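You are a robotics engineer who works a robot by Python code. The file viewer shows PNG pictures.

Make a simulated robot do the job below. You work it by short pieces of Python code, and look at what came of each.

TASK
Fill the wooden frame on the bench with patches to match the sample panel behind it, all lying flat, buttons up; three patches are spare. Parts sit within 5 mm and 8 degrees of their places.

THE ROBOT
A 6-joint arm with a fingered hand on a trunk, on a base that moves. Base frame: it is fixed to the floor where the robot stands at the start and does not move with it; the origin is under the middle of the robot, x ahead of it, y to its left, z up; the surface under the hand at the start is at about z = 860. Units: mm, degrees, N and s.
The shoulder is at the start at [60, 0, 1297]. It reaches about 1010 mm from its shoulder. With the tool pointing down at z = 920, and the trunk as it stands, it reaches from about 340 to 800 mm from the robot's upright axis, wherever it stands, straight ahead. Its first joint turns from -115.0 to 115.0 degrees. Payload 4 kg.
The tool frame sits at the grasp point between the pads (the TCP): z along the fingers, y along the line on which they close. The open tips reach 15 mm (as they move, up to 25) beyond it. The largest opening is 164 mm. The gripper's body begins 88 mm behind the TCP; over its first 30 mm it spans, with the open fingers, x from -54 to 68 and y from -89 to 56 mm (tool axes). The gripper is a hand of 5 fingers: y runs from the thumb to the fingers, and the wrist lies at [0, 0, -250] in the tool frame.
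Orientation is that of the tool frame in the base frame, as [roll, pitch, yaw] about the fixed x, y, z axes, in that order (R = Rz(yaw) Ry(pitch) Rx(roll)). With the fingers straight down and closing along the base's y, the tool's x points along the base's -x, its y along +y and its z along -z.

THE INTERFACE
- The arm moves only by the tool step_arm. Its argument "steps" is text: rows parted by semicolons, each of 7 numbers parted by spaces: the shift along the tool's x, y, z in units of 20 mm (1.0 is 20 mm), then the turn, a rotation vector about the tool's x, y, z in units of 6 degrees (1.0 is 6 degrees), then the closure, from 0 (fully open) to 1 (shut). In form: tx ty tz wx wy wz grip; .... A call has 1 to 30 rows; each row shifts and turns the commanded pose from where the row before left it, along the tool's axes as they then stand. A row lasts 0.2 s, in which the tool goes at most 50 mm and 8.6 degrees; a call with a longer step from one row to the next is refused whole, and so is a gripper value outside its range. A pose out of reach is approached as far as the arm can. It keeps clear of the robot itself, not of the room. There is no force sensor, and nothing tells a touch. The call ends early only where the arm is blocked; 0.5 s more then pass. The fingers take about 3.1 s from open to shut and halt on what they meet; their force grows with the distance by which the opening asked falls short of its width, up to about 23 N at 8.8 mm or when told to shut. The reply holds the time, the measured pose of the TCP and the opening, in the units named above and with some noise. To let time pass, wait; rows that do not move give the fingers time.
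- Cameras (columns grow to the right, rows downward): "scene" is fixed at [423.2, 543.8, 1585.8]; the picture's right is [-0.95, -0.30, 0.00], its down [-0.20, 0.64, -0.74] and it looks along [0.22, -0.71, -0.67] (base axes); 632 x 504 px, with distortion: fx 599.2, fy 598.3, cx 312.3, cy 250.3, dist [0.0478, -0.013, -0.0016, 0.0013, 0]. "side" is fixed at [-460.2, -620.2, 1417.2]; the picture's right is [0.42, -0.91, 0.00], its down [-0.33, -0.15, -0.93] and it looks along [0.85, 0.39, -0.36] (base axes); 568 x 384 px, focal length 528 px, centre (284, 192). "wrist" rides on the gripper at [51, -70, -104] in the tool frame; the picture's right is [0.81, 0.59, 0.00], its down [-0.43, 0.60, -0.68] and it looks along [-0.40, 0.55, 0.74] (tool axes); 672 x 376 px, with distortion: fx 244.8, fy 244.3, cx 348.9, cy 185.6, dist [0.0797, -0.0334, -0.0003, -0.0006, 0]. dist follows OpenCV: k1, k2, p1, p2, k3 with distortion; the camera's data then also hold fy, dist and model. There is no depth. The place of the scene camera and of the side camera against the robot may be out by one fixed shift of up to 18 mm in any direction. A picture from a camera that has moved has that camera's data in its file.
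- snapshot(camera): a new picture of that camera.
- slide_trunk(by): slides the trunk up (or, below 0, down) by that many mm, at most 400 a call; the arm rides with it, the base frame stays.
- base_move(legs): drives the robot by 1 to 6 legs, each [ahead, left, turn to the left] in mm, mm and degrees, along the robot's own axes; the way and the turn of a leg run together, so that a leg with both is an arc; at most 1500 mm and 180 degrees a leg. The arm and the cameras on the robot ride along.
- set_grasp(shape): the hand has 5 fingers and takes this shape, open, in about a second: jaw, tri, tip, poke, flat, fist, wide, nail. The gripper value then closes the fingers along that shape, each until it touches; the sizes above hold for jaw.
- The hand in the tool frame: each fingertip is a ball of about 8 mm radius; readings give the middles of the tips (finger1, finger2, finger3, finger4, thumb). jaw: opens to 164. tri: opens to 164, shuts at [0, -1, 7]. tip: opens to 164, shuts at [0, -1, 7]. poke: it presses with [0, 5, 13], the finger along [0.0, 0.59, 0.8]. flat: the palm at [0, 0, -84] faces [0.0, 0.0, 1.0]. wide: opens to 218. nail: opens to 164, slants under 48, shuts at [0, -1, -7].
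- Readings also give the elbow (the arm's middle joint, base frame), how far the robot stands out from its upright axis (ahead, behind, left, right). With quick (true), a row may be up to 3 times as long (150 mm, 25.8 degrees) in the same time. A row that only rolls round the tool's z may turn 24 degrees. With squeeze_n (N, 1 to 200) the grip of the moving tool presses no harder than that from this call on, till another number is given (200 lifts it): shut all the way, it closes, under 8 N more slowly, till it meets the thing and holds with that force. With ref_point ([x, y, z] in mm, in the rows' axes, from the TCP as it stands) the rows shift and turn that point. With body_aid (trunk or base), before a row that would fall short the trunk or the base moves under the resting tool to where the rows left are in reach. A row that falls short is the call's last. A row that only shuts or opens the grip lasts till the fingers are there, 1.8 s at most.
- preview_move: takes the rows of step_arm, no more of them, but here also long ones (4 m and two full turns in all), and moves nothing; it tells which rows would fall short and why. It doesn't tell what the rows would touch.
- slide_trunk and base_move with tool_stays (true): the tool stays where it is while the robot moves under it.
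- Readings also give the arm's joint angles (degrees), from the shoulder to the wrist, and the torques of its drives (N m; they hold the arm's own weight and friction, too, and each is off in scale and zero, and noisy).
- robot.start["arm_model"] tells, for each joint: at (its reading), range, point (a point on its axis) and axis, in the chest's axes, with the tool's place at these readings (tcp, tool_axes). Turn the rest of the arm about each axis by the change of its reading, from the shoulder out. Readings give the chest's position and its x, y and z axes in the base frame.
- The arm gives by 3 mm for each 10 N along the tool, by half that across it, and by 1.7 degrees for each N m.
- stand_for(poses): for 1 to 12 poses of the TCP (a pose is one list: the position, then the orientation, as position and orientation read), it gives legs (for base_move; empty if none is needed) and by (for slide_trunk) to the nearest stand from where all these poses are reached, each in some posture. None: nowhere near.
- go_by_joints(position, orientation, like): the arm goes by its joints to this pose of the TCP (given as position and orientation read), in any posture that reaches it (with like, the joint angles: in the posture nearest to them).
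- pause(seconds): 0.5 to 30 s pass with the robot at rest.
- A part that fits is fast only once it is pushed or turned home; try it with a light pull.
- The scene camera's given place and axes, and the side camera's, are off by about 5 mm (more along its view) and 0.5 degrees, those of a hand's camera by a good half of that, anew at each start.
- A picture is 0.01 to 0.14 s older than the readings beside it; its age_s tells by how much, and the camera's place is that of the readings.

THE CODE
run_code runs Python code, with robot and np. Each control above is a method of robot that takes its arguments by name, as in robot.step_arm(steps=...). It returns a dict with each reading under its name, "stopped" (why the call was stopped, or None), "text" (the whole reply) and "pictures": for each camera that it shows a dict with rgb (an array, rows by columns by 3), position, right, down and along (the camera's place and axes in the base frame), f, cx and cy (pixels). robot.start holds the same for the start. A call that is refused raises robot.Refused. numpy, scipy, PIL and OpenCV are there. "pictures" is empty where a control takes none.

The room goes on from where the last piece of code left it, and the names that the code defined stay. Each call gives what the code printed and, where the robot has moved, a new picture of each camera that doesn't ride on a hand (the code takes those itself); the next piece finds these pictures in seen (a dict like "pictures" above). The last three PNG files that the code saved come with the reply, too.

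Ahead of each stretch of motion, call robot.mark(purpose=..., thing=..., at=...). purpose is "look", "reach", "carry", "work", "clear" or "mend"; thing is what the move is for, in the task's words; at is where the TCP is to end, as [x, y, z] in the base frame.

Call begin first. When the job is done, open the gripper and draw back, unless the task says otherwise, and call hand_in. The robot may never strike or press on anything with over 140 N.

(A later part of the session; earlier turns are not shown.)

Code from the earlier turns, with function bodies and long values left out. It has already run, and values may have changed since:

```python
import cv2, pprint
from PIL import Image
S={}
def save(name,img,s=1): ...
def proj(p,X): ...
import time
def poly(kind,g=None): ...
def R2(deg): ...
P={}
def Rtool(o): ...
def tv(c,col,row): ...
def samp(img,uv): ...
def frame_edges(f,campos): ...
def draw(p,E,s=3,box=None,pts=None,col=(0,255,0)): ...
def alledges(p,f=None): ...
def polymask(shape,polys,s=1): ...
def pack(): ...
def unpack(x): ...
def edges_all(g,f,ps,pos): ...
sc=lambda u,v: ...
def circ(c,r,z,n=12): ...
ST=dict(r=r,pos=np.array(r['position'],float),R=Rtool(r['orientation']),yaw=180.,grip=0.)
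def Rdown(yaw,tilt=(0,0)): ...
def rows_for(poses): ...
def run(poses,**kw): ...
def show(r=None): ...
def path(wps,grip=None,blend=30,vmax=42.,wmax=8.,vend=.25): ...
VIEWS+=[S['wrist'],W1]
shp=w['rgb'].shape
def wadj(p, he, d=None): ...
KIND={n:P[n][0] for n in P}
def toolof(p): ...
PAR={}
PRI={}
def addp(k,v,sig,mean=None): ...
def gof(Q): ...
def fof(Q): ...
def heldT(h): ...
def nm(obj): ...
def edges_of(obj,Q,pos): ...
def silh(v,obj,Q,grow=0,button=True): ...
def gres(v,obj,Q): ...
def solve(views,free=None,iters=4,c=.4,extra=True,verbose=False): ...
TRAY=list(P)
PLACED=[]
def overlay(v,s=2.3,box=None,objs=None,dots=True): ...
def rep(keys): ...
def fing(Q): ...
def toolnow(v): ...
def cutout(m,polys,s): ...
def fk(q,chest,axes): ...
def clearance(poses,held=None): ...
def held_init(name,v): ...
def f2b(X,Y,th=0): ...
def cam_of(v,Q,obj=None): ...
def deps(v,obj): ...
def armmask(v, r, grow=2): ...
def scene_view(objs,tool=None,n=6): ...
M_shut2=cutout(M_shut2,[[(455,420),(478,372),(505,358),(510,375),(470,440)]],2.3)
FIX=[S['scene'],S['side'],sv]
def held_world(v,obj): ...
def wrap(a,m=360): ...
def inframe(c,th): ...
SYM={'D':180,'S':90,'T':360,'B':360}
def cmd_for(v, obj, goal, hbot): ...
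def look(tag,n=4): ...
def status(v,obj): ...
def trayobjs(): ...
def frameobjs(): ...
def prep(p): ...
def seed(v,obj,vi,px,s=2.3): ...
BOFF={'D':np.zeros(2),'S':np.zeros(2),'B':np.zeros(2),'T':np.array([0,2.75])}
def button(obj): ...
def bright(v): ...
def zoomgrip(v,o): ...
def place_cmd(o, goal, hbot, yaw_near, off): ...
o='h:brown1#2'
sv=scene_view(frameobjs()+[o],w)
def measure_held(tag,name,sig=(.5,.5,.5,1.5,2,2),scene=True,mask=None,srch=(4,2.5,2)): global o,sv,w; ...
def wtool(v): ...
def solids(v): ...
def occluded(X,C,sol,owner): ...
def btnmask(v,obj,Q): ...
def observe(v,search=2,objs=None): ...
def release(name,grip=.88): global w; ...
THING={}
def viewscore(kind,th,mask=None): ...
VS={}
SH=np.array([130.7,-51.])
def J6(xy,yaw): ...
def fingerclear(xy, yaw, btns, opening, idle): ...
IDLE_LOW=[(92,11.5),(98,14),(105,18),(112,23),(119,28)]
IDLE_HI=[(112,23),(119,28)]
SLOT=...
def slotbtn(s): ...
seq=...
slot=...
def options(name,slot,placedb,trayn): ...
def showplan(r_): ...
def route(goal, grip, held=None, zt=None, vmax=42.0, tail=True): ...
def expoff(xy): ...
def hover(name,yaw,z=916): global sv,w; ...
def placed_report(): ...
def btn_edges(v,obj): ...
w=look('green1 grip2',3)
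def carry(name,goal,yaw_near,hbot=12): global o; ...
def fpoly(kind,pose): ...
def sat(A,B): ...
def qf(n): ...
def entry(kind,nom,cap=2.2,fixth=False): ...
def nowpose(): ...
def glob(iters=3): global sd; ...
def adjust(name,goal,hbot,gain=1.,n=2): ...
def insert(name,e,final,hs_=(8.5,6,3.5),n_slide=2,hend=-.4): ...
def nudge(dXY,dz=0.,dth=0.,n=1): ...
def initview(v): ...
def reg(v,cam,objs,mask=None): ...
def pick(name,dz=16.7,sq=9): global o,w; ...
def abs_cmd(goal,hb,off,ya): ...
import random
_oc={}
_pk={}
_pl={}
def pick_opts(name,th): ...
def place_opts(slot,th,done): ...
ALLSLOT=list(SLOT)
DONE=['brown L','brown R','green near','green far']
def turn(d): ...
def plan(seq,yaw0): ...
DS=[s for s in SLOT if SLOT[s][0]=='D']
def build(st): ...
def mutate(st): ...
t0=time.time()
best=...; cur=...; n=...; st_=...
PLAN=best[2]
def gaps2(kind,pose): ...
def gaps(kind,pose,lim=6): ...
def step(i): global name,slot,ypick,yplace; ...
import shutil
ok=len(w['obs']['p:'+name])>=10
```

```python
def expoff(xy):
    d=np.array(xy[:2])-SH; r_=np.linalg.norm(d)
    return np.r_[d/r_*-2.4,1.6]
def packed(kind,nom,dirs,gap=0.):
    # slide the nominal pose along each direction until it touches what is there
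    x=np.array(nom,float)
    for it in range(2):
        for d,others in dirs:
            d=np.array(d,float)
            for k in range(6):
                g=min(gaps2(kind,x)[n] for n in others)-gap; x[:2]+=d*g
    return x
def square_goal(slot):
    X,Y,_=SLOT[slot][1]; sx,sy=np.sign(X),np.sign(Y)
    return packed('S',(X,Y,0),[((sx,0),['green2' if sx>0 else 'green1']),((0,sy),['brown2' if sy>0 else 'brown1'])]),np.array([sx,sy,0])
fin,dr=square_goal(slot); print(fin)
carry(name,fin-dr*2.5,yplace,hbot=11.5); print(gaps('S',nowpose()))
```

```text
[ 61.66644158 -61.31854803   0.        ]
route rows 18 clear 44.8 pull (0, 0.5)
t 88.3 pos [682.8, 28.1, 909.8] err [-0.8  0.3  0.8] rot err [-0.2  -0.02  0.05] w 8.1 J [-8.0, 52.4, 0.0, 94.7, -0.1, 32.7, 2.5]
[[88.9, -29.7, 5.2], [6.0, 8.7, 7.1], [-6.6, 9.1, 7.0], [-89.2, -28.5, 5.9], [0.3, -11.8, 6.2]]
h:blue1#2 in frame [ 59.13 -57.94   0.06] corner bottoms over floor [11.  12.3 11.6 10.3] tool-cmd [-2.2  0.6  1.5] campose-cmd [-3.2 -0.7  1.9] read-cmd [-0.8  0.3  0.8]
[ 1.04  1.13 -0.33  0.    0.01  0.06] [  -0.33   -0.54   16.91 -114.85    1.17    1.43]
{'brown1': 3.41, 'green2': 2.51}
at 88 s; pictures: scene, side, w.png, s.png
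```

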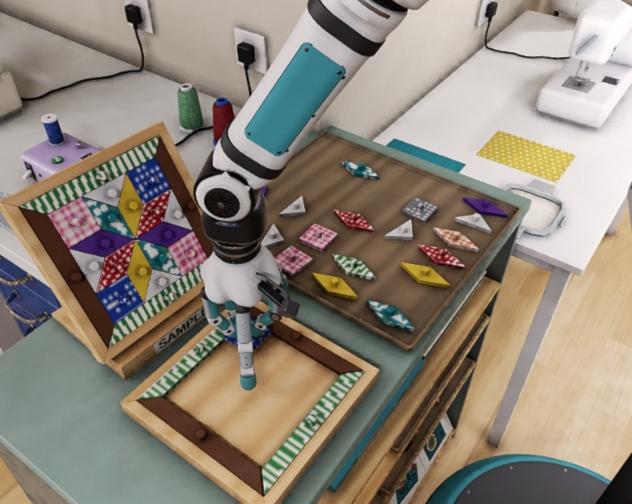

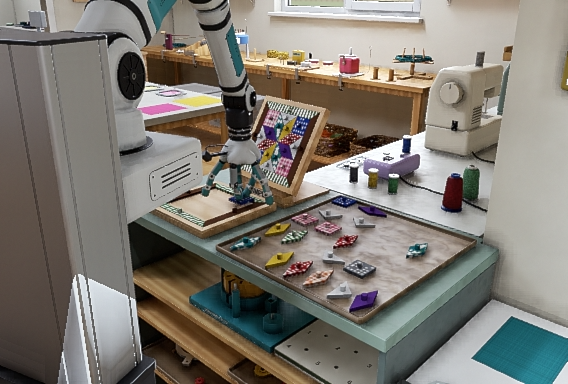

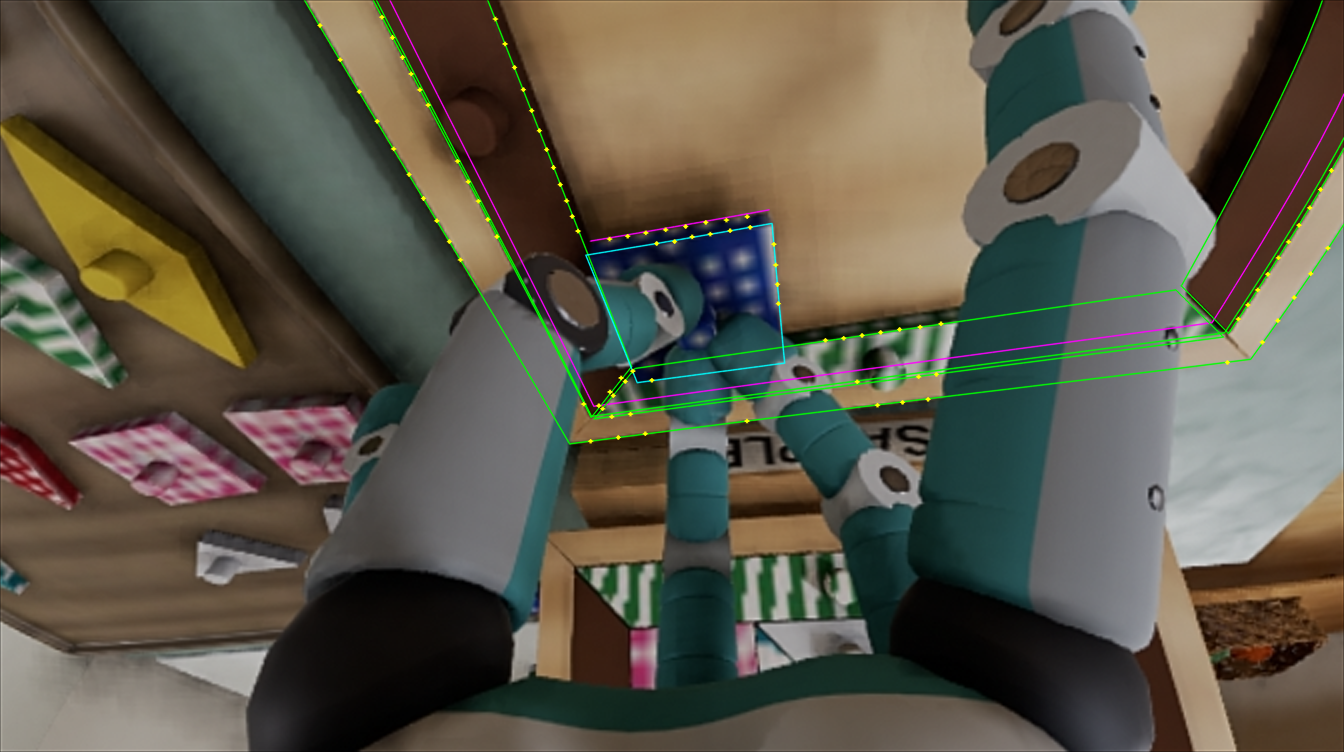

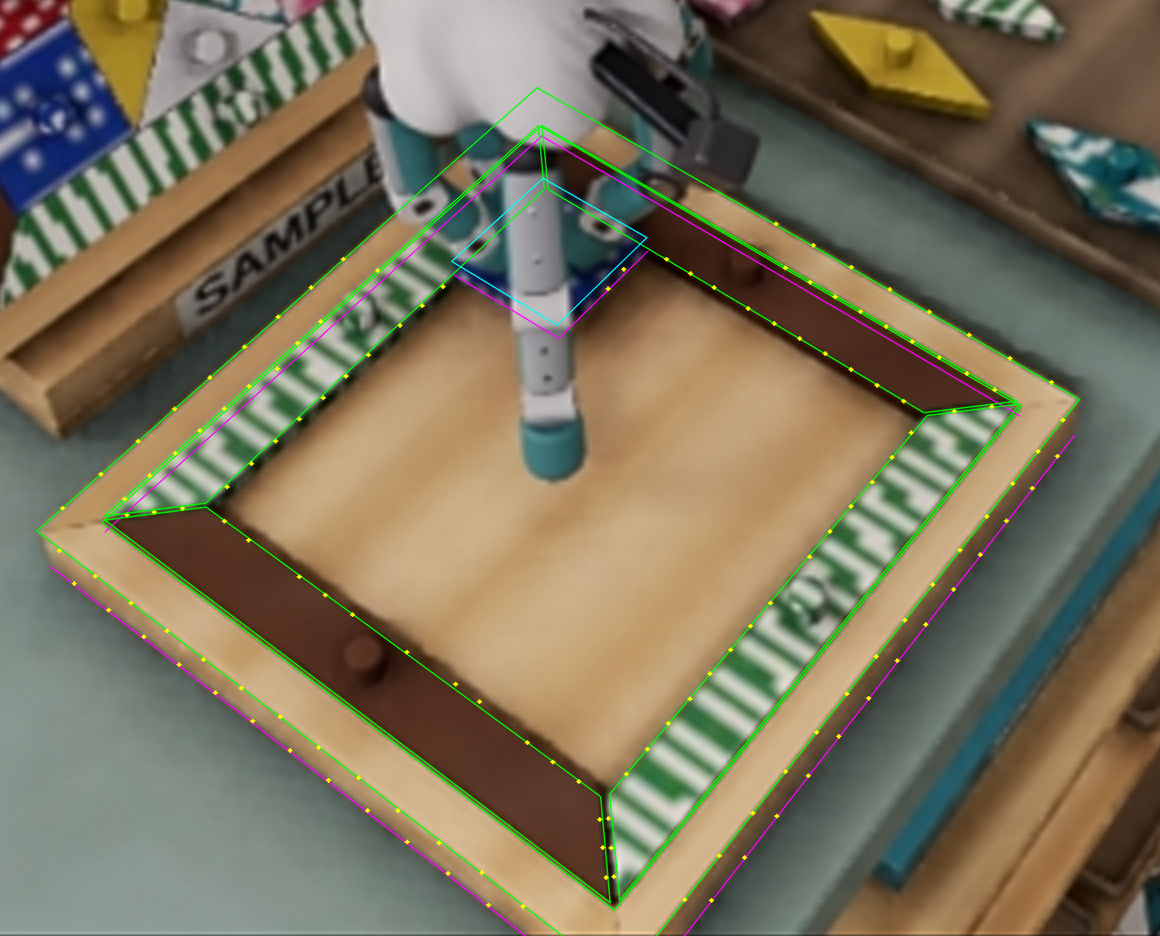

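```python
def insert(name,e,final,n_slide=2,hend=.2):
    e=np.array(e,float); final=np.array(final,float); hb=held_world(w,o)[0][2]-PAR['t'][0]-PAR['fdim'][3]
    seq_=[(e,min(hb-1,10.3))]+[(e,h_) for h_ in (7.5,4.5,2.2) if h_<hb-2.5]+[(e+(final-e)*(k+1)/n_slide,1.2) for k in range(n_slide)]+[(final,hend)]
    run([[*cmd_for(w,o,g,h_),1.] for g,h_ in seq_]); show(); print(ST['r']['joint torques'],ST['r']['width'])
    keep=PAR[o].copy(); PAR[o]=keep*[1,1,1,1,.4,.4]; op=o
    measure_held(name+' in',name,sig=(.6,.6,.5,1,1,1),srch=(3,2,2)); PAR[op]=keep
    print(gaps(KIND[name],nowpose()))
    save('w.png',overlay(w,1.8))
def bottoms():
    c,th,A=held_world(w,o); V=poly(KIND[nm(o)],gof(PAR)); return (np.c_[V,np.full(len(V),-PAR['t'][0])]@A.T+c)[:,2]-PAR['fdim'][3]
def finish(name,slot,near,lim=.55,grip=.88):
    g=gaps2(KIND[name],nowpose())
    if bottoms().mean()<1.7 and bottoms().max()<2.8 and all(g[n]<lim for n in near):
        release(name,grip); DONE.append(slot); save('w.png',overlay(w,1.8)); return True
    print('not released'); return False
insert(name,fin-dr*2.2,fin+dr*.7)
finish(name,slot,['brown1','green2'])
```

```text
t 90.0 pos [684.0, 24.0, 901.5] err [-1.3  1.1  3.6] rot err [-0.1  -0.01  0.11] w 8.2 J [-7.4, 53.8, 0.0, 94.0, 0.1, 32.1, 1.8]
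[2.57, -21.47, 0.06, -5.72, -0.43, -0.3, 0.08] 8.2
h:blue1#3 in frame [ 61.9  -61.8    0.32] corner bottoms over floor [1.3 1.8 1.6 1.2] tool-cmd [-2.6  0.8  2.8] campose-cmd [-3.4  0.3  3.2] read-cmd [-1.3  1.1  3.6]
[ 0.75  0.54 -0.38 -0.03 -0.01  0.02] [  -0.26   -0.45   16.95 -114.62    0.5     0.48]
{'brown1': -0.52, 'green2': -0.37}
t 91.5 pos [684.4, 21.7, 900.2] err [-0.9 -1.2  2.3] rot err [-0.2  -0.02  0.11] w 20.6 J [-7.4, 53.9, 0.0, 94.0, -0.1, 32.1, 1.9]
[0.18, -22.04, -0.04, -5.4, 0.04, 0.01, 0.08]
blue1 lies at [ 61.74 -61.65  -0.33]
at 91 s; pictures: scene, side, w.png
```

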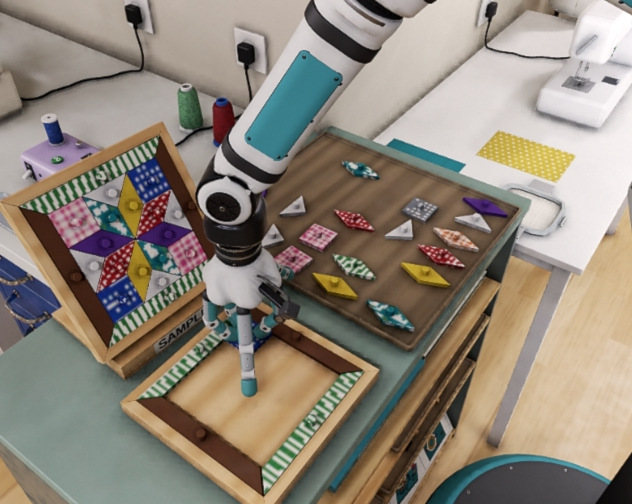

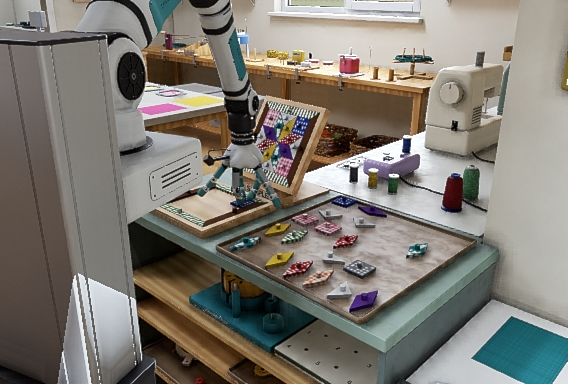

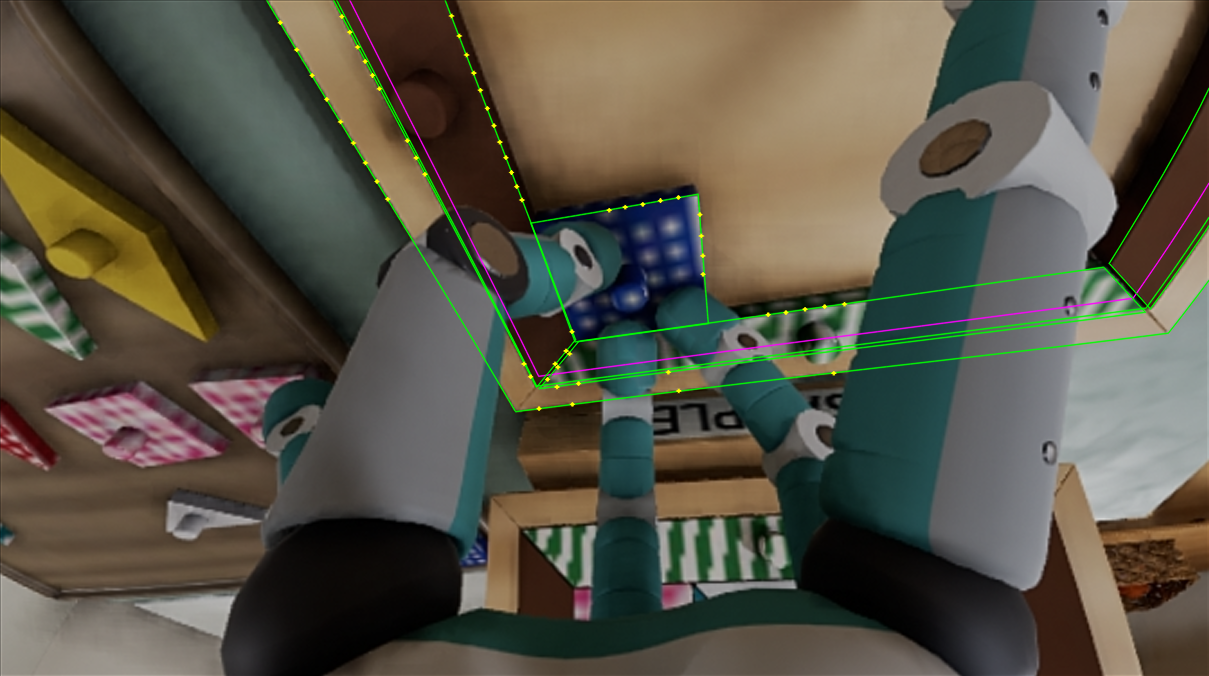

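```python
import os
def fetch(i):
    step(i); hover(name,ypick); print('last placed',PLACED[-1],np.round(qf(PLACED[-1]),2))
    n=len(w['obs']['p:'+name])
    if n<10: print('few edges'); return False
    pick(name); os.replace('w.png','g.png')
    if not 4<ST['r']['width']<11.5: print('odd width'); return False
    return True
def two(a='w.png',b='s.png',h=560):
    ims=[Image.open(f) for f in (a,b)]; ims=[np.array(im.resize((int(im.width*h/im.height),h),Image.LANCZOS)) for im in ims]
    os.remove(a); os.remove(b); save('v.png',np.hstack(ims))
if fetch(1):
    fin,dr=square_goal(slot); print(fin)
    carry(name,fin-dr*2.5,yplace,hbot=11.5); print(gaps('S',nowpose())); two()
```

```text
pink1 pink FL 90.0 5.6
route rows 9 clear 31.1 pull (0, 0.5)
t 94.2 pos [675.0, -157.6, 917.1] err [-2.4  0.1  2.7] rot err [-0.1 -0.1  0.2] w 30.2 J [11.3, 51.4, 0.0, 95.5, 0.0, 32.8, -11.5]
patch moved by fit [-0.02 -0.03  0.21] n 25 tool-cmd [-3.2  0.4  2.9]
last placed blue1 [ 61.73 -61.65  -0.34]
width 12.6
t 97.4 pos [676.0, -157.5, 889.2] err [-2.2  0.2  2.4] rot err [-0.1 -0.1  0.2] w 5.8 J [11.2, 55.0, 0.0, 93.9, 0.0, 30.8, -11.4]
[0.13, -20.89, -0.29, -5.85, -0.07, -0.12, 0.15] [[104.6, -34.0, -3.1], [5.9, 8.9, 6.9], [-7.2, 9.7, 6.7], [-106.4, -34.9, -4.4], [0.4, -12.4, 6.4]]
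tool-cmd [-3.5  1.5  3.2] held [  -1.05    0.25   17.49 -115.02    0.      0.  ]
button in tool [-1.05  0.25]
held fit [  -1.2     0.18   17.51 -115.      0.03    0.03]
[61.75339365 61.29937427  0.        ]
route rows 15 clear 31.8 pull (15, 0.5)
t 101.7 pos [722.3, 140.0, 914.4] err [-0.9  1.   4.6] rot err [ 0.31 -0.07  0.05] w 6.6 J [-17.6, 59.2, 0.0, 79.6, 0.4, 40.9, 101.6]
[[88.9, -29.3, 4.6], [5.9, 8.9, 6.9], [-7.2, 9.7, 6.7], [-89.8, -28.8, 4.8], [0.4, -12.4, 6.4]]
h:pink1#2 in frame [ 59.66  61.62 -90.14] corner bottoms over floor [13.1 13.5 13.2 12.7] tool-cmd [-1.   1.6  3.3] campose-cmd [-2.   1.2  2.1] read-cmd [-0.9  1.   4.6]
[ 0.97  0.43  1.26 -0.02 -0.03 -0.02] [  -1.19    0.05   17.61 -115.26    0.11    0.51]
{'brown2': -0.34, 'green2': 2.06}
at 102 s; pictures: scene, side, g.png, v.png
```

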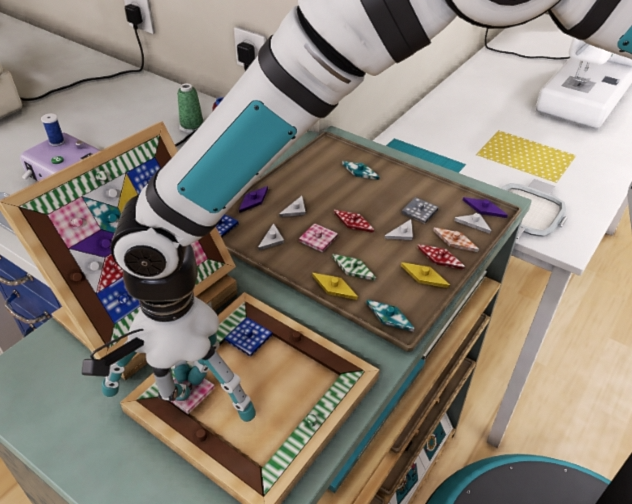

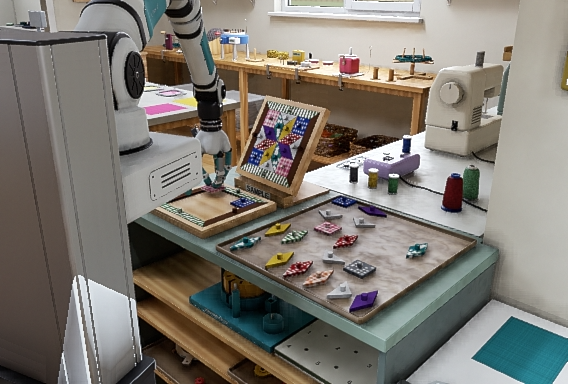

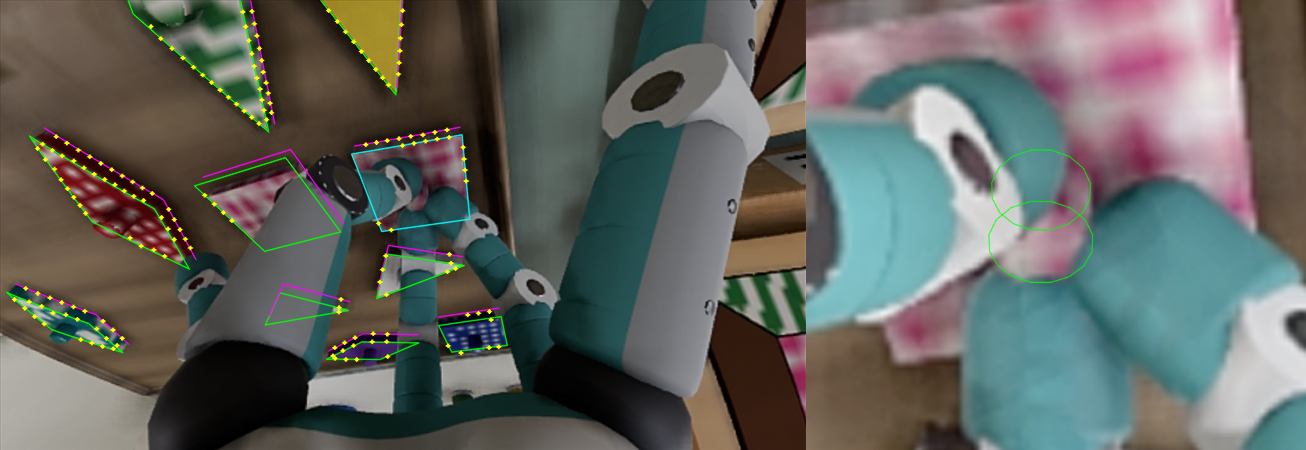

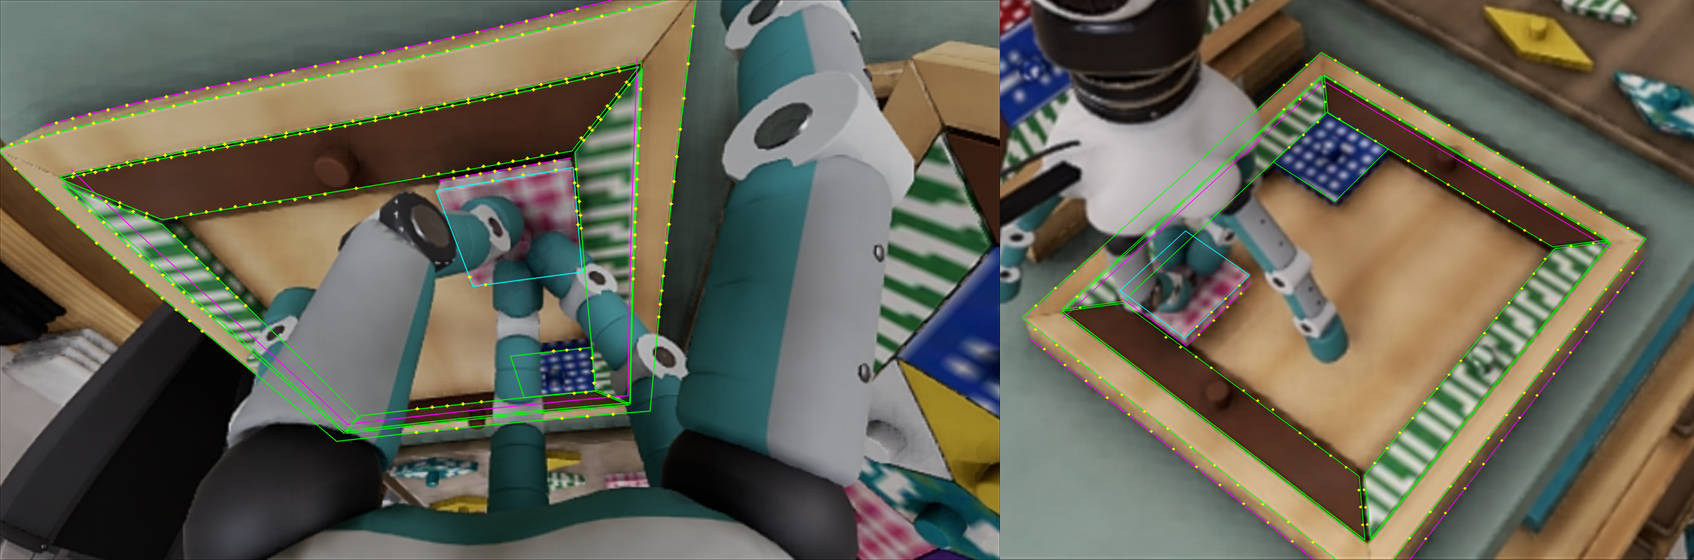

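```python
import inspect
def pick(name,dz=16.6,sq=9):
    global w,o
    v=w; pos,R=toolnow(v); b=button('p:'+name); m=pos-v['cmd'][0]; e=expoff(b)
    off=np.r_[.9*m[:2]+.1*e[:2],.6*m[2]+.4*2.6]
    g=np.r_[b-(R@[0,-.2,0])[:2],PAR['ztray'][0]+dz]-off; y=ST['yaw']
    pl=path([[g[0],g[1],g[2]+13,y],[*g,y]],blend=8,vmax=10,vend=.25)
    run(pl+[[*g,y,ST['grip']]]+[[*g,y,1.]]*4,squeeze_n=sq)
    if ST['r']['width']>10.5: print('width',ST['r']['width']); run([[*g,y,1.]]*2)
    show(); print(ST['r']['joint torques'],ST['r']['fingertips'])
    w=look(name+' grip',3); reg(w,'wrist',trayobjs(),M_shut2)
    for s_ in (4,2.5): observe(w,s_); solve([w],free=[w['key']],extra=False)
    w['objs'].remove('p:'+name); w['obs'].pop('p:'+name,None); observe(w,2); 
    if sum(len(x) for x in w['obs'].values())>25: solve([w],free=[w['key']],extra=False)
    h=held_init(name,w); print('tool-cmd',np.round(toolnow(w)[0]-w['cmd'][0],1),'held',np.round(h,2))
    bb=R2(h[3])@BOFF[KIND[name]]; bb=np.array([bb[0],-bb[1]])
    m=h.copy(); m[:2]=.7*h[:2]+.3*(np.array([.3,0])-bb)
    o='h:'+name; addp(o,m,[.8,.8,.4,3,.4,.4]); TRAY.remove(name); w['objs'].append(o)
    for s_ in (4,2.5): observe(w,s_,[o]); solve([w],free=[o],extra=False)
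    print('held fit',np.round(PAR[o],2))
    save('w.png',np.hstack([overlay(w,.9)[:338],cv2.resize(zoomgrip(w,o),(375,338))]))
insert(name,fin-dr*2.2,fin+dr*.45)
if finish(name,slot,['brown2','green2']) and fetch(2):
    fin,dr=square_goal(slot); print(fin)
    carry(name,fin-dr*2.5,yplace,hbot=11.5); print(gaps('S',nowpose())); two()
```

```text
t 103.4 pos [722.3, 139.0, 901.0] err [-3.3  0.7  4.2] rot err [ 0.3   0.03 -0.09] w 6.7 J [-17.4, 61.1, 0.0, 78.4, 0.3, 40.4, 101.4]
[0.71, -24.1, -0.25, -7.61, -0.02, -0.48, 0.08] 6.7
h:pink1#3 in frame [ 61.57  60.35 -90.18] corner bottoms over floor [-0.   0.2  0.  -0.2] tool-cmd [-1.6  0.6  3.1] campose-cmd [-1.9 -1.1  2.5] read-cmd [-3.3  0.7  4.2]
[ 0.28  1.59  0.69  0.04 -0.03 -0.02] [  -1.62    0.05   17.57 -115.28   -0.      0.26]
{'brown2': 0.91, 'green2': 0.14}
not released
at 103 s; pictures: scene, side, w.png
```

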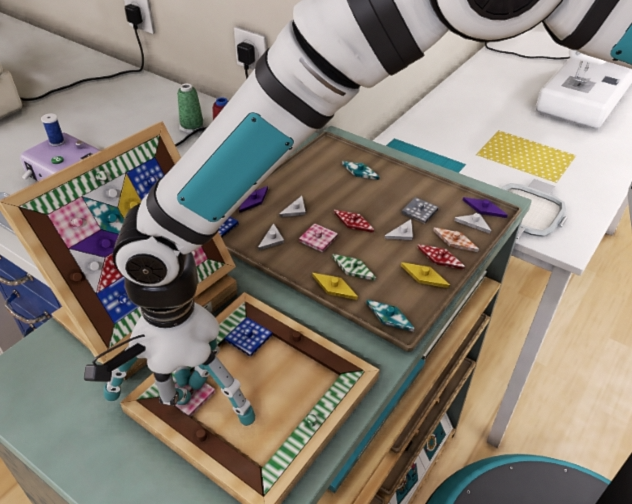

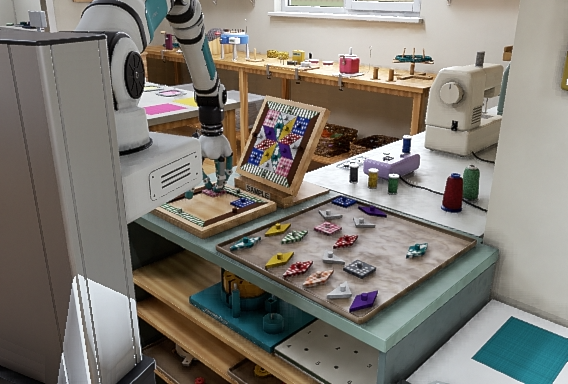

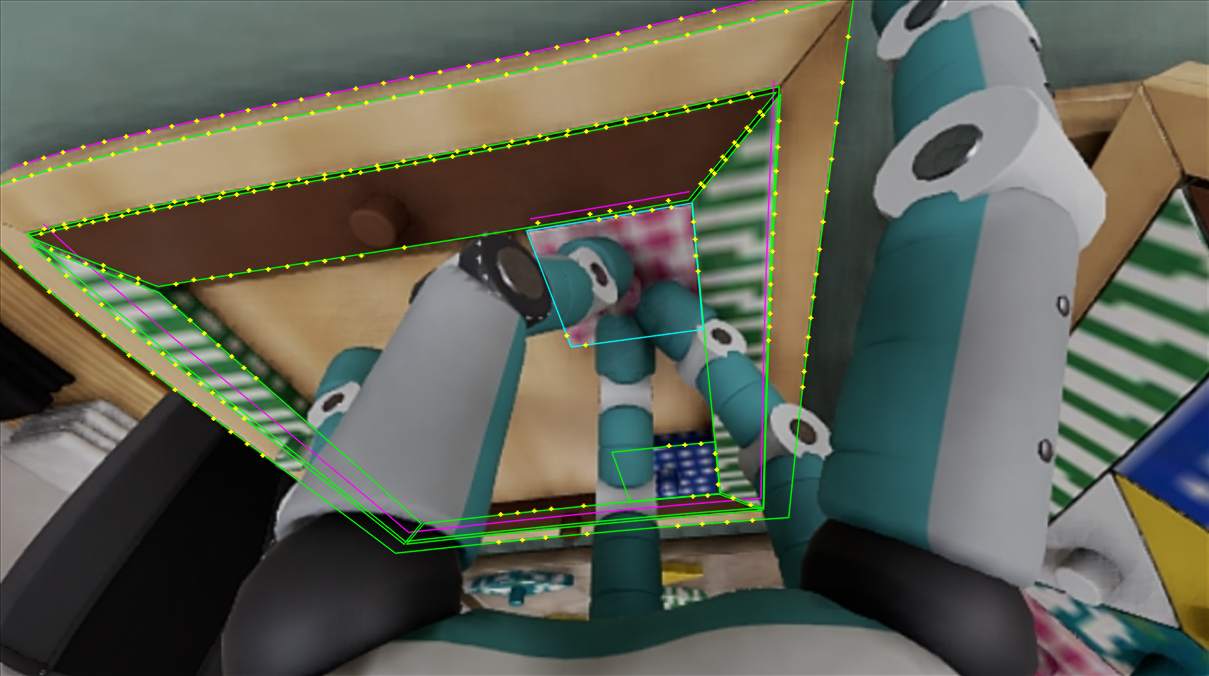

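```python
def home(name,slot,fin,near,lim=.55,grip=.88):
    g=gaps2(KIND[name],nowpose())
    if bottoms().mean()>1.9 or bottoms().max()>3.: print('not down'); return False
    if any(g[n]>=lim for n in near):
        d=np.array(fin[:2])-nowpose()[:2]; d=d*(1+.45/np.linalg.norm(d)); print('press home',np.round(d,2))
        nudge(d,0,0); measure_held(name+' home',name,sig=(.4,.4,.3,.7,.7,.7),srch=(2.5,2)); print(gaps(KIND[name],nowpose()))
        lim+=.2
    return finish(name,slot,near,lim,grip)
if home(name,slot,fin,['brown2','green2']) and fetch(2):
    fin,dr=square_goal(slot); print(fin)
    carry(name,fin-dr*2.5,yplace,hbot=11.5); print(gaps('S',nowpose())); two()
```

```text
press home [0.27 1.4 ]
[-0.54, -23.98, -0.15, -8.1, 0.05, -0.8, 0.18]
h:pink1#4 in frame [ 61.63  61.   -90.04] corner bottoms over floor [ 0.1  0.3  0.1 -0. ] tool-cmd [-1.9 -0.1  3.2] campose-cmd [-2.8 -1.7  3.7] read-cmd [-1.9 -1.1  3.5]
[ 0.84  1.43 -0.29  0.08 -0.07 -0.05] [  -1.78    0.03   17.58 -115.15   -0.07    0.24]
{'brown2': 0.32, 'green2': 0.14}
t 105.3 pos [724.5, 138.8, 899.8] err [-1.9 -0.7  3. ] rot err [ 0.31 -0.07 -0.09] w 19.1 J [-17.5, 61.2, 0.0, 78.1, 0.4, 40.5, 101.4]
[0.01, -23.93, 0.16, -6.08, -0.01, -0.08, 0.18]
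pink1 lies at [ 61.62  61.26 -89.83]
pink2 pink NR 8.0 5.6
route rows 14 clear 23.8 pull (80, 0.75)
t 109.1 pos [643.0, -227.7, 917.1] err [-2.2 -0.9  2.7] rot err [ 0.01 -0.1   0.  ] w 28.8 J [19.1, 50.3, 0.0, 98.2, 0.4, 31.3, 62.6]
patch moved by fit [ 0.05  0.03 -0.05] n 24 tool-cmd [-1.7  1.1  2.4]
last placed pink1 [ 61.6   60.77 -90.08]
t 111.8 pos [644.0, -227.4, 892.7] err [-0.7 -0.2  6.1] rot err [ 0.01 -0.1   0.  ] w 4.2 J [19.1, 53.7, 0.0, 96.7, 0.4, 29.5, 62.6]
[-0.33, -18.91, 0.12, -4.52, 0.35, -0.19, 0.12] [[113.3, -35.6, -11.0], [9.8, 13.8, 7.0], [-4.8, 7.8, 8.1], [-113.1, -36.2, -11.8], [0.1, -10.8, 6.7]]
tool-cmd [-1.6  1.9  4.4] held [ -0.27   0.63  18.51 -24.81   0.     0.  ]
held fit [  0.17  -0.32  18.66 -24.73   0.01   0.  ]
[-61.71708782 -61.56573405   0.        ]
route rows 13 clear 25.9 pull (15, 0.5)
t 116.1 pos [569.4, 66.8, 914.8] err [-1.7  0.4  3.9] rot err [-0.1  -0.01 -0.18] w 4.5 J [-14.7, 43.2, 0.0, 115.5, -0.3, 21.3, 99.7]
[[89.2, -29.1, 4.5], [9.5, 11.7, 6.2], [-4.4, 6.1, 5.5], [-97.6, -31.6, 1.3], [0.0, -8.3, 5.3]]
h:pink2#2 in frame [-58.62 -57.48  -0.44] corner bottoms over floor [11.8 11.7 12.6 12.8] tool-cmd [-1.2  0.4  2.4] campose-cmd [-2.1 -0.8  4. ] read-cmd [-1.7  0.4  3.9]
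[ 0.93  1.13 -1.56  0.07  0.02  0.03] [  0.15  -0.62  18.71 -25.13  -0.84  -0.24]
{'brown1': 3.89, 'green1': 2.92}
at 116 s; pictures: scene, side, g.png, v.png
```

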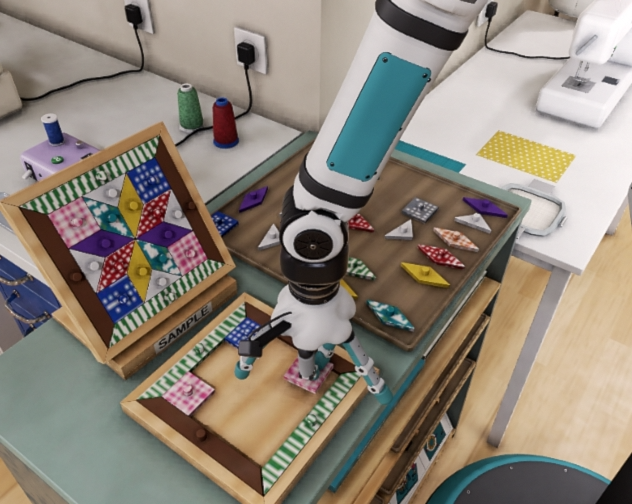

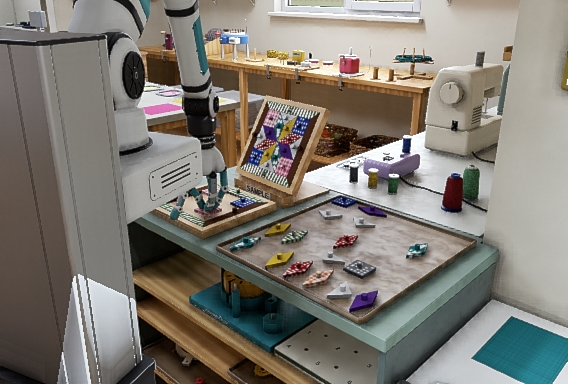

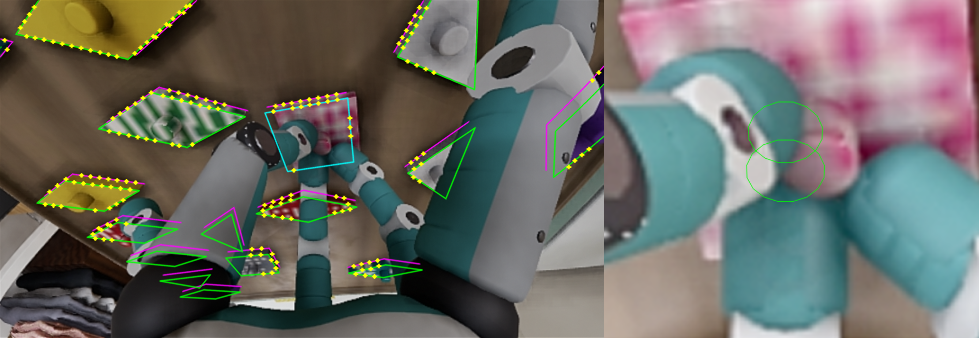

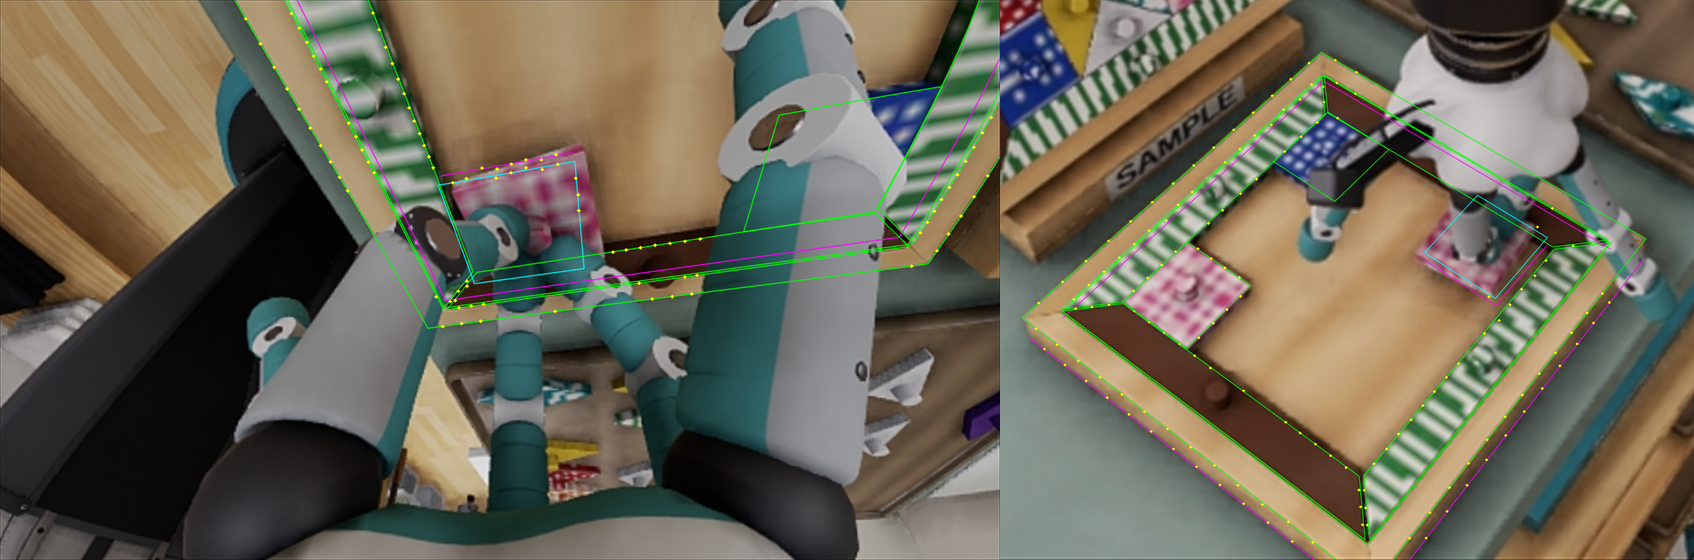

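```python
def edgescore(v,obj,Q,mask):
    p=cam_of(v,Q,obj); img=prep(v); E=edges_of(obj,Q,p['position']); sc_=[]
    for A,B,tag in E:
        if tag in('hid','bot'): continue
        X=A+(B-A)*np.linspace(.06,.94,24)[:,None]; uv=proj(p,X); d=uv[-1]-uv[0]; nr=np.array([-d[1],d[0]])/(np.linalg.norm(d)+1e-9)
        ok=(uv[:,0]>2)&(uv[:,0]<img.shape[1]-3)&(uv[:,1]>2)&(uv[:,1]<img.shape[0]-3); ok&=samp(mask,uv)<.01
        sc_+=list(np.sqrt(np.linalg.norm(samp(img,uv[ok]+nr*.9)-samp(img,uv[ok]-nr*.9),axis=-1)))
    return (np.sum(sc_)+3.*8)/(len(sc_)+8)
def widefit(v,obj,R=8,A=4,stepm=1.):
    x0=PAR[obj].copy(); ia=3 if obj[0]=='h' else 2; best=[]; Q=dict(PAR)
    for dx in np.arange(-R,R+.1,stepm):
        for dy in np.arange(-R,R+.1,stepm):
            for da in np.arange(-A,A+.1,2.):
                x=x0.copy(); x[0]+=dx; x[1]+=dy; x[ia]+=da; Q[obj]=x; best.append((edgescore(v,obj,Q,v['mask']),dx,dy,da))
    best.sort(reverse=True); return best
b=widefit(w,o,9,6); print(np.round(b[:6],2))
PAR[o][:2]+=b[0][1:3]; PAR[o][3]+=b[0][3]; PAR[o][2]=18.; PAR[o][4:]=0; PRI[o]=(PAR[o].copy(),np.array([2,2,1.2,3,3,3]))
sv['objs']=list(w['objs'])
for s_ in (3,2,2):
    for v in (w,sv): observe(v,s_ if v is w else 2.)
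    solve([w,sv],free=[w['key'],o],extra=False)
status(w,o); print(np.round(PAR[o],2),gaps('S',nowpose()))
save('a.png',np.hstack([overlay(w,4,(270,80,430,230)),overlay(sv,8,(275,335,350,410))]))
```

```text
[[ 6.81  7.    0.    6.  ]
 [ 6.22  7.    1.    6.  ]
 [ 6.03  8.    0.    6.  ]
 [ 5.99  7.   -1.    6.  ]
 [ 5.95  4.    9.    6.  ]
 [ 5.83  7.    0.    4.  ]]
h:pink2#2 in frame [-52.25 -53.94   6.48] corner bottoms over floor [11.7 13.1 13.7 12.3] tool-cmd [-1.2  0.4  2.4] campose-cmd [-2.1 -0.8  4. ] read-cmd [-1.7  0.4  3.9]
[  7.42  -1.17  18.21 -18.2   -0.03  -1.67] {'brown1': 5.04}
at 116 s; pictures: a.png
```

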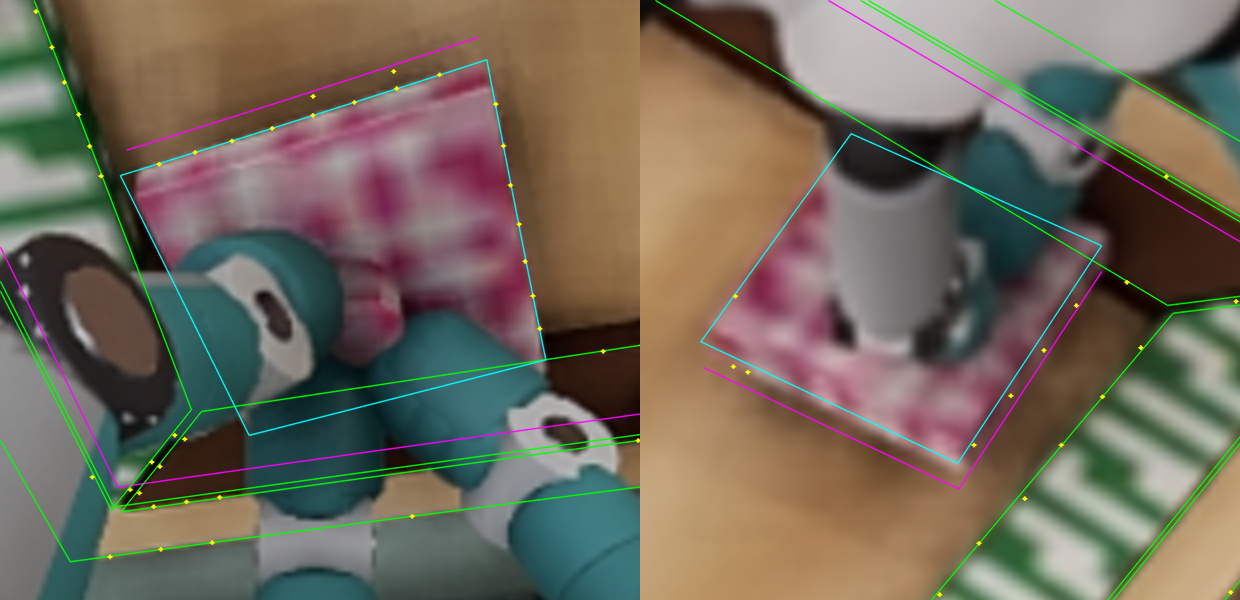

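```python
def edgescore(v,obj,Q,mask):
    p=cam_of(v,Q,obj); img=prep(v); E=edges_of(obj,Q,p['position']); sc_=[]
    for A,B,tag in E:
        if tag=='hid': continue
        X=A+(B-A)*np.linspace(.06,.94,24)[:,None]; uv=proj(p,X); d=uv[-1]-uv[0]; nr=np.array([-d[1],d[0]])/(np.linalg.norm(d)+1e-9)
        ok=(uv[:,0]>2)&(uv[:,0]<img.shape[1]-3)&(uv[:,1]>2)&(uv[:,1]<img.shape[0]-3); ok&=samp(mask,uv)<.01
        sc_+=list(np.sqrt(np.linalg.norm(samp(img,uv[ok]+nr*.9)-samp(img,uv[ok]-nr*.9),axis=-1)))
    return (np.sum(sc_)+3.*8)/(len(sc_)+8)
PAR[o][4:]=0; b=widefit(w,o,6,2,.75); print(np.round(b[:5],2))
PAR[o][:2]+=b[0][1:3]; PAR[o][3]+=b[0][3]; PRI[o]=(PAR[o].copy(),np.array([1.5,1.5,1.,3,3,3]))
w['mask']=np.maximum(w['mask'],polymask(shp,[[(360,156),(385,155),(405,172),(428,180),(425,205),(365,190)]]))
for s_ in (2.5,2,2):
    for v in (w,sv): observe(v,s_ if v is w else 2.)
    solve([w,sv],free=[w['key'],o],extra=False)
status(w,o); print(np.round(PAR[o],2),gaps('S',nowpose()))
save('a.png',np.hstack([overlay(w,4,(270,80,430,230)),overlay(sv,8,(275,335,350,410))]))
```

```text
[[ 6.72 -0.75  3.    0.  ]
 [ 6.28 -1.5   3.    0.  ]
 [ 6.22 -0.75  3.    2.  ]
 [ 6.2  -1.5   3.    2.  ]
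 [ 5.99 -1.5   4.5   0.  ]]
h:pink2#2 in frame [-51.91 -57.12   6.53] corner bottoms over floor [11.5 12.6 13.7 12.7] tool-cmd [-1.2  0.4  2.4] campose-cmd [-2.1 -0.8  4. ] read-cmd [-1.7  0.4  3.9]
[  6.4    1.86  18.3  -18.14  -0.67  -1.43] {'brown1': 1.85}
at 116 s; pictures: a.png
```

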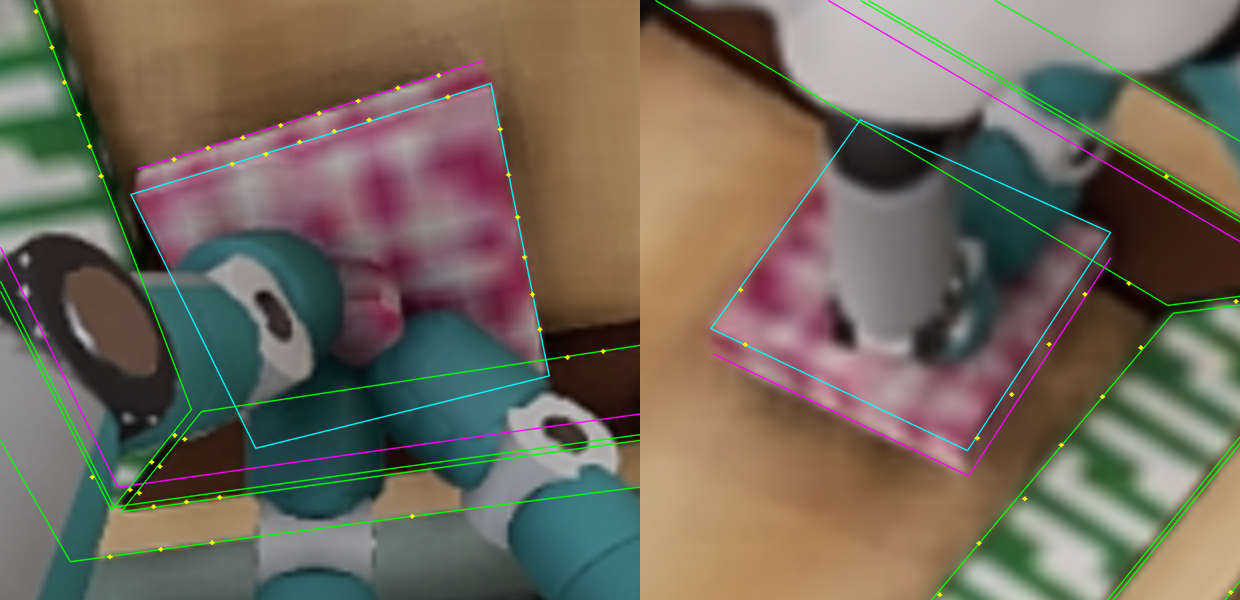

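```python
for v in VIEWS+FIX:
    for k in ('p:pink2','h:pink2'):
        if k in v['objs']: v['objs']=[x for x in v['objs'] if x!=k]; v['obs'].pop(k,None)
e=fin-dr*2.5; g=cmd_for(w,o,e,10.8); a=np.r_[ST['pos'],ST['yaw']]
run([[*(a+(g-a)*k),1.] for k in (.35,.75,1)])
_m=w['mask']
hb=11; seq_=[(e,h_) for h_ in (9,6.5,4,2.2)]+[(e+(fin+dr*.3-e)*k,1.2) for k in (.5,1)]+[(fin+dr*.3,.2)]
run([[*cmd_for(w,o,g_,h_),1.] for g_,h_ in seq_]); show(); print(ST['r']['joint torques'],ST['r']['width'])
keep=PAR[o].copy(); PAR[o]=keep*[1,1,1,1,.4,.4]; op=o
measure_held(name+' in',name,sig=(1,1,.5,2,1,1),srch=(3,2,2),mask=_m); PAR[op]=keep
print(gaps('S',nowpose()))
save('a.png',np.hstack([overlay(w,4,(270,80,430,230)),overlay(sv,8,(275,335,350,410))]))
```

```text
t 118.9 pos [559.1, 66.3, 899.8] err [-1.1  0.3  1.3] rot err [-0.3   0.01 -0.15] w 3.3 J [-15.1, 44.4, 0.0, 116.7, -0.6, 18.9, 106.8]
[0.6, -18.61, 0.0, -3.48, 0.06, -0.02, 0.08] 3.3
h:pink2#3 in frame [-61.49 -61.62  -0.06] corner bottoms over floor [-0.9 -0.5  0.1 -0.3] tool-cmd [-1.   0.5  1.8] campose-cmd [-2.3 -1.6  2.7] read-cmd [-1.1  0.3  1.3]
[ 1.42  1.97 -0.87  0.08  0.08  0.03] [  6.78   1.83  18.31 -18.34  -0.34  -0.53]
{'brown1': -0.08, 'green1': 0.21}
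at 119 s; pictures: scene, side, a.png
```

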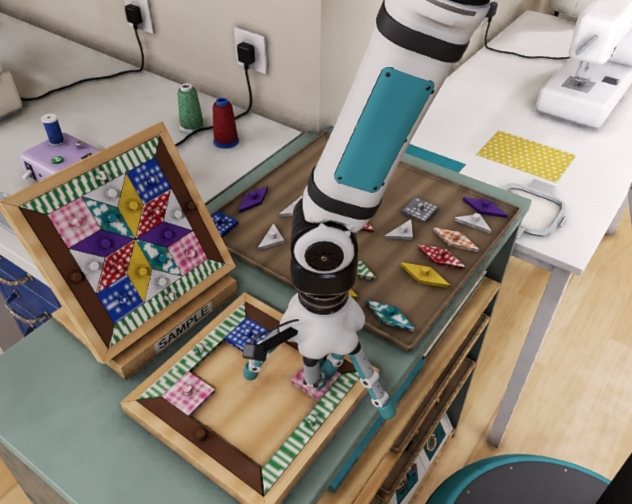

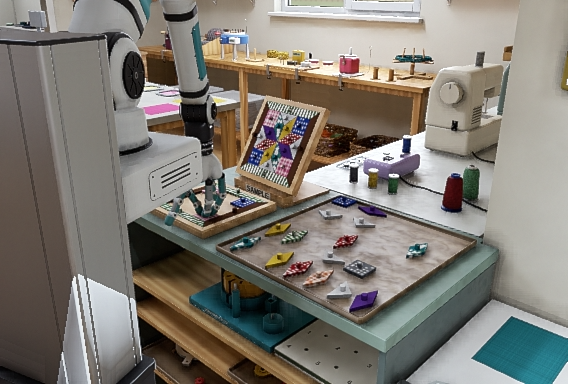

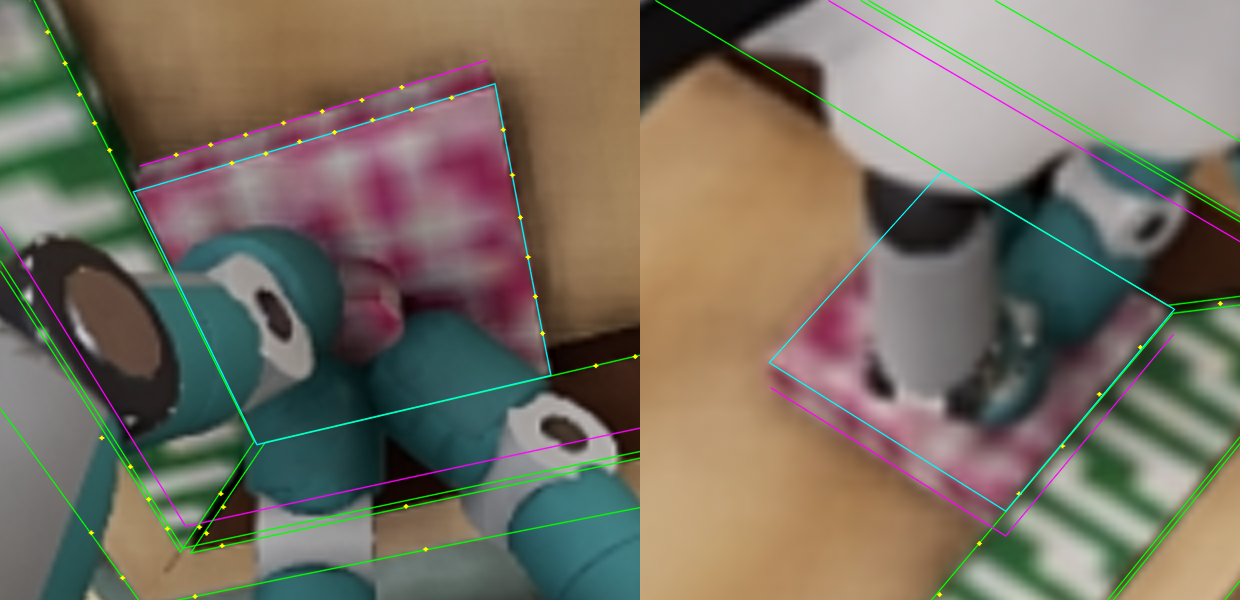

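```python
release(name,.82); DONE.append(slot)
s0=S['scene']; s1=S['side']
save('a.png',overlay(s0,4.5,(200,150,520,340),trayobjs(),dots=False)); save('b.png',overlay(s1,5.5,(220,190,440,320),trayobjs(),dots=False))
for n in TRAY: print(n,np.round(PAR['p:'+n],1),np.round(PAR['p:'+n]-P[n][1],1))
```

```text
t 120.6 pos [559.2, 66.2, 899.7] err [-1.   0.2  1.2] rot err [-0.3   0.01 -0.15] w 30.1 J [-15.1, 44.4, 0.0, 116.6, -0.6, 18.9, 106.8]
[0.34, -18.44, 0.12, -3.62, 0.0, -0.04, 0.14]
pink2 lies at [-61.12 -61.3   -0.5 ]
teal1 [492.8 -86.3 -23.9] [ 2.  -0.4  0.9]
yellow1 [ 591.  -121.9  -19.7] [ 2.  -0.3 -0.1]
xgreen [ 572.6 -173.6  -21.8] [ 1.6 -0.7 -0.2]
yellow2 [ 456.  -190.1  -18.6] [ 1.3 -0.2  0.1]
red1 [ 601. -290.  -22.] [ 1.5 -0.8  0.1]
red2 [ 436.5 -241.   -20.4] [ 0.5 -0.   0.3]
xorange [ 418.8 -293.4  -22.7] [ 1.1 -0.4  0.3]
purple1 [ 378.5 -399.6  -19.6] [-0.1 -0.2 -0.6]
purple2 [ 797.5 -296.1   73.8] [ 1.2 -2.5 -1.3]
teal2 [ 627.1 -447.9  -20.3] [ 1.9 -1.7  0.2]
xgrey [ 491.4 -356.4  -19.9] [ 0.7 -0.7  0.2]
blue2 [ 827.  -206.9  -19.3] [-2.9 -1.1  3.9]
tri1 [ 727.2 -201.6   86.5] [ 1.8 -0.5 -0.1]
tri2 [ 713.5 -293.4   70.2] [ 1.4 -0.5 -0.1]
tri3 [ 510.9 -286.4   58.1] [ 0.9 -0.7 -0. ]
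tri4 [ 391.7 -351.3  164.4] [ 0.2 -0.5 -1.2]
at 121 s; pictures: scene, side, a.png, b.png
```

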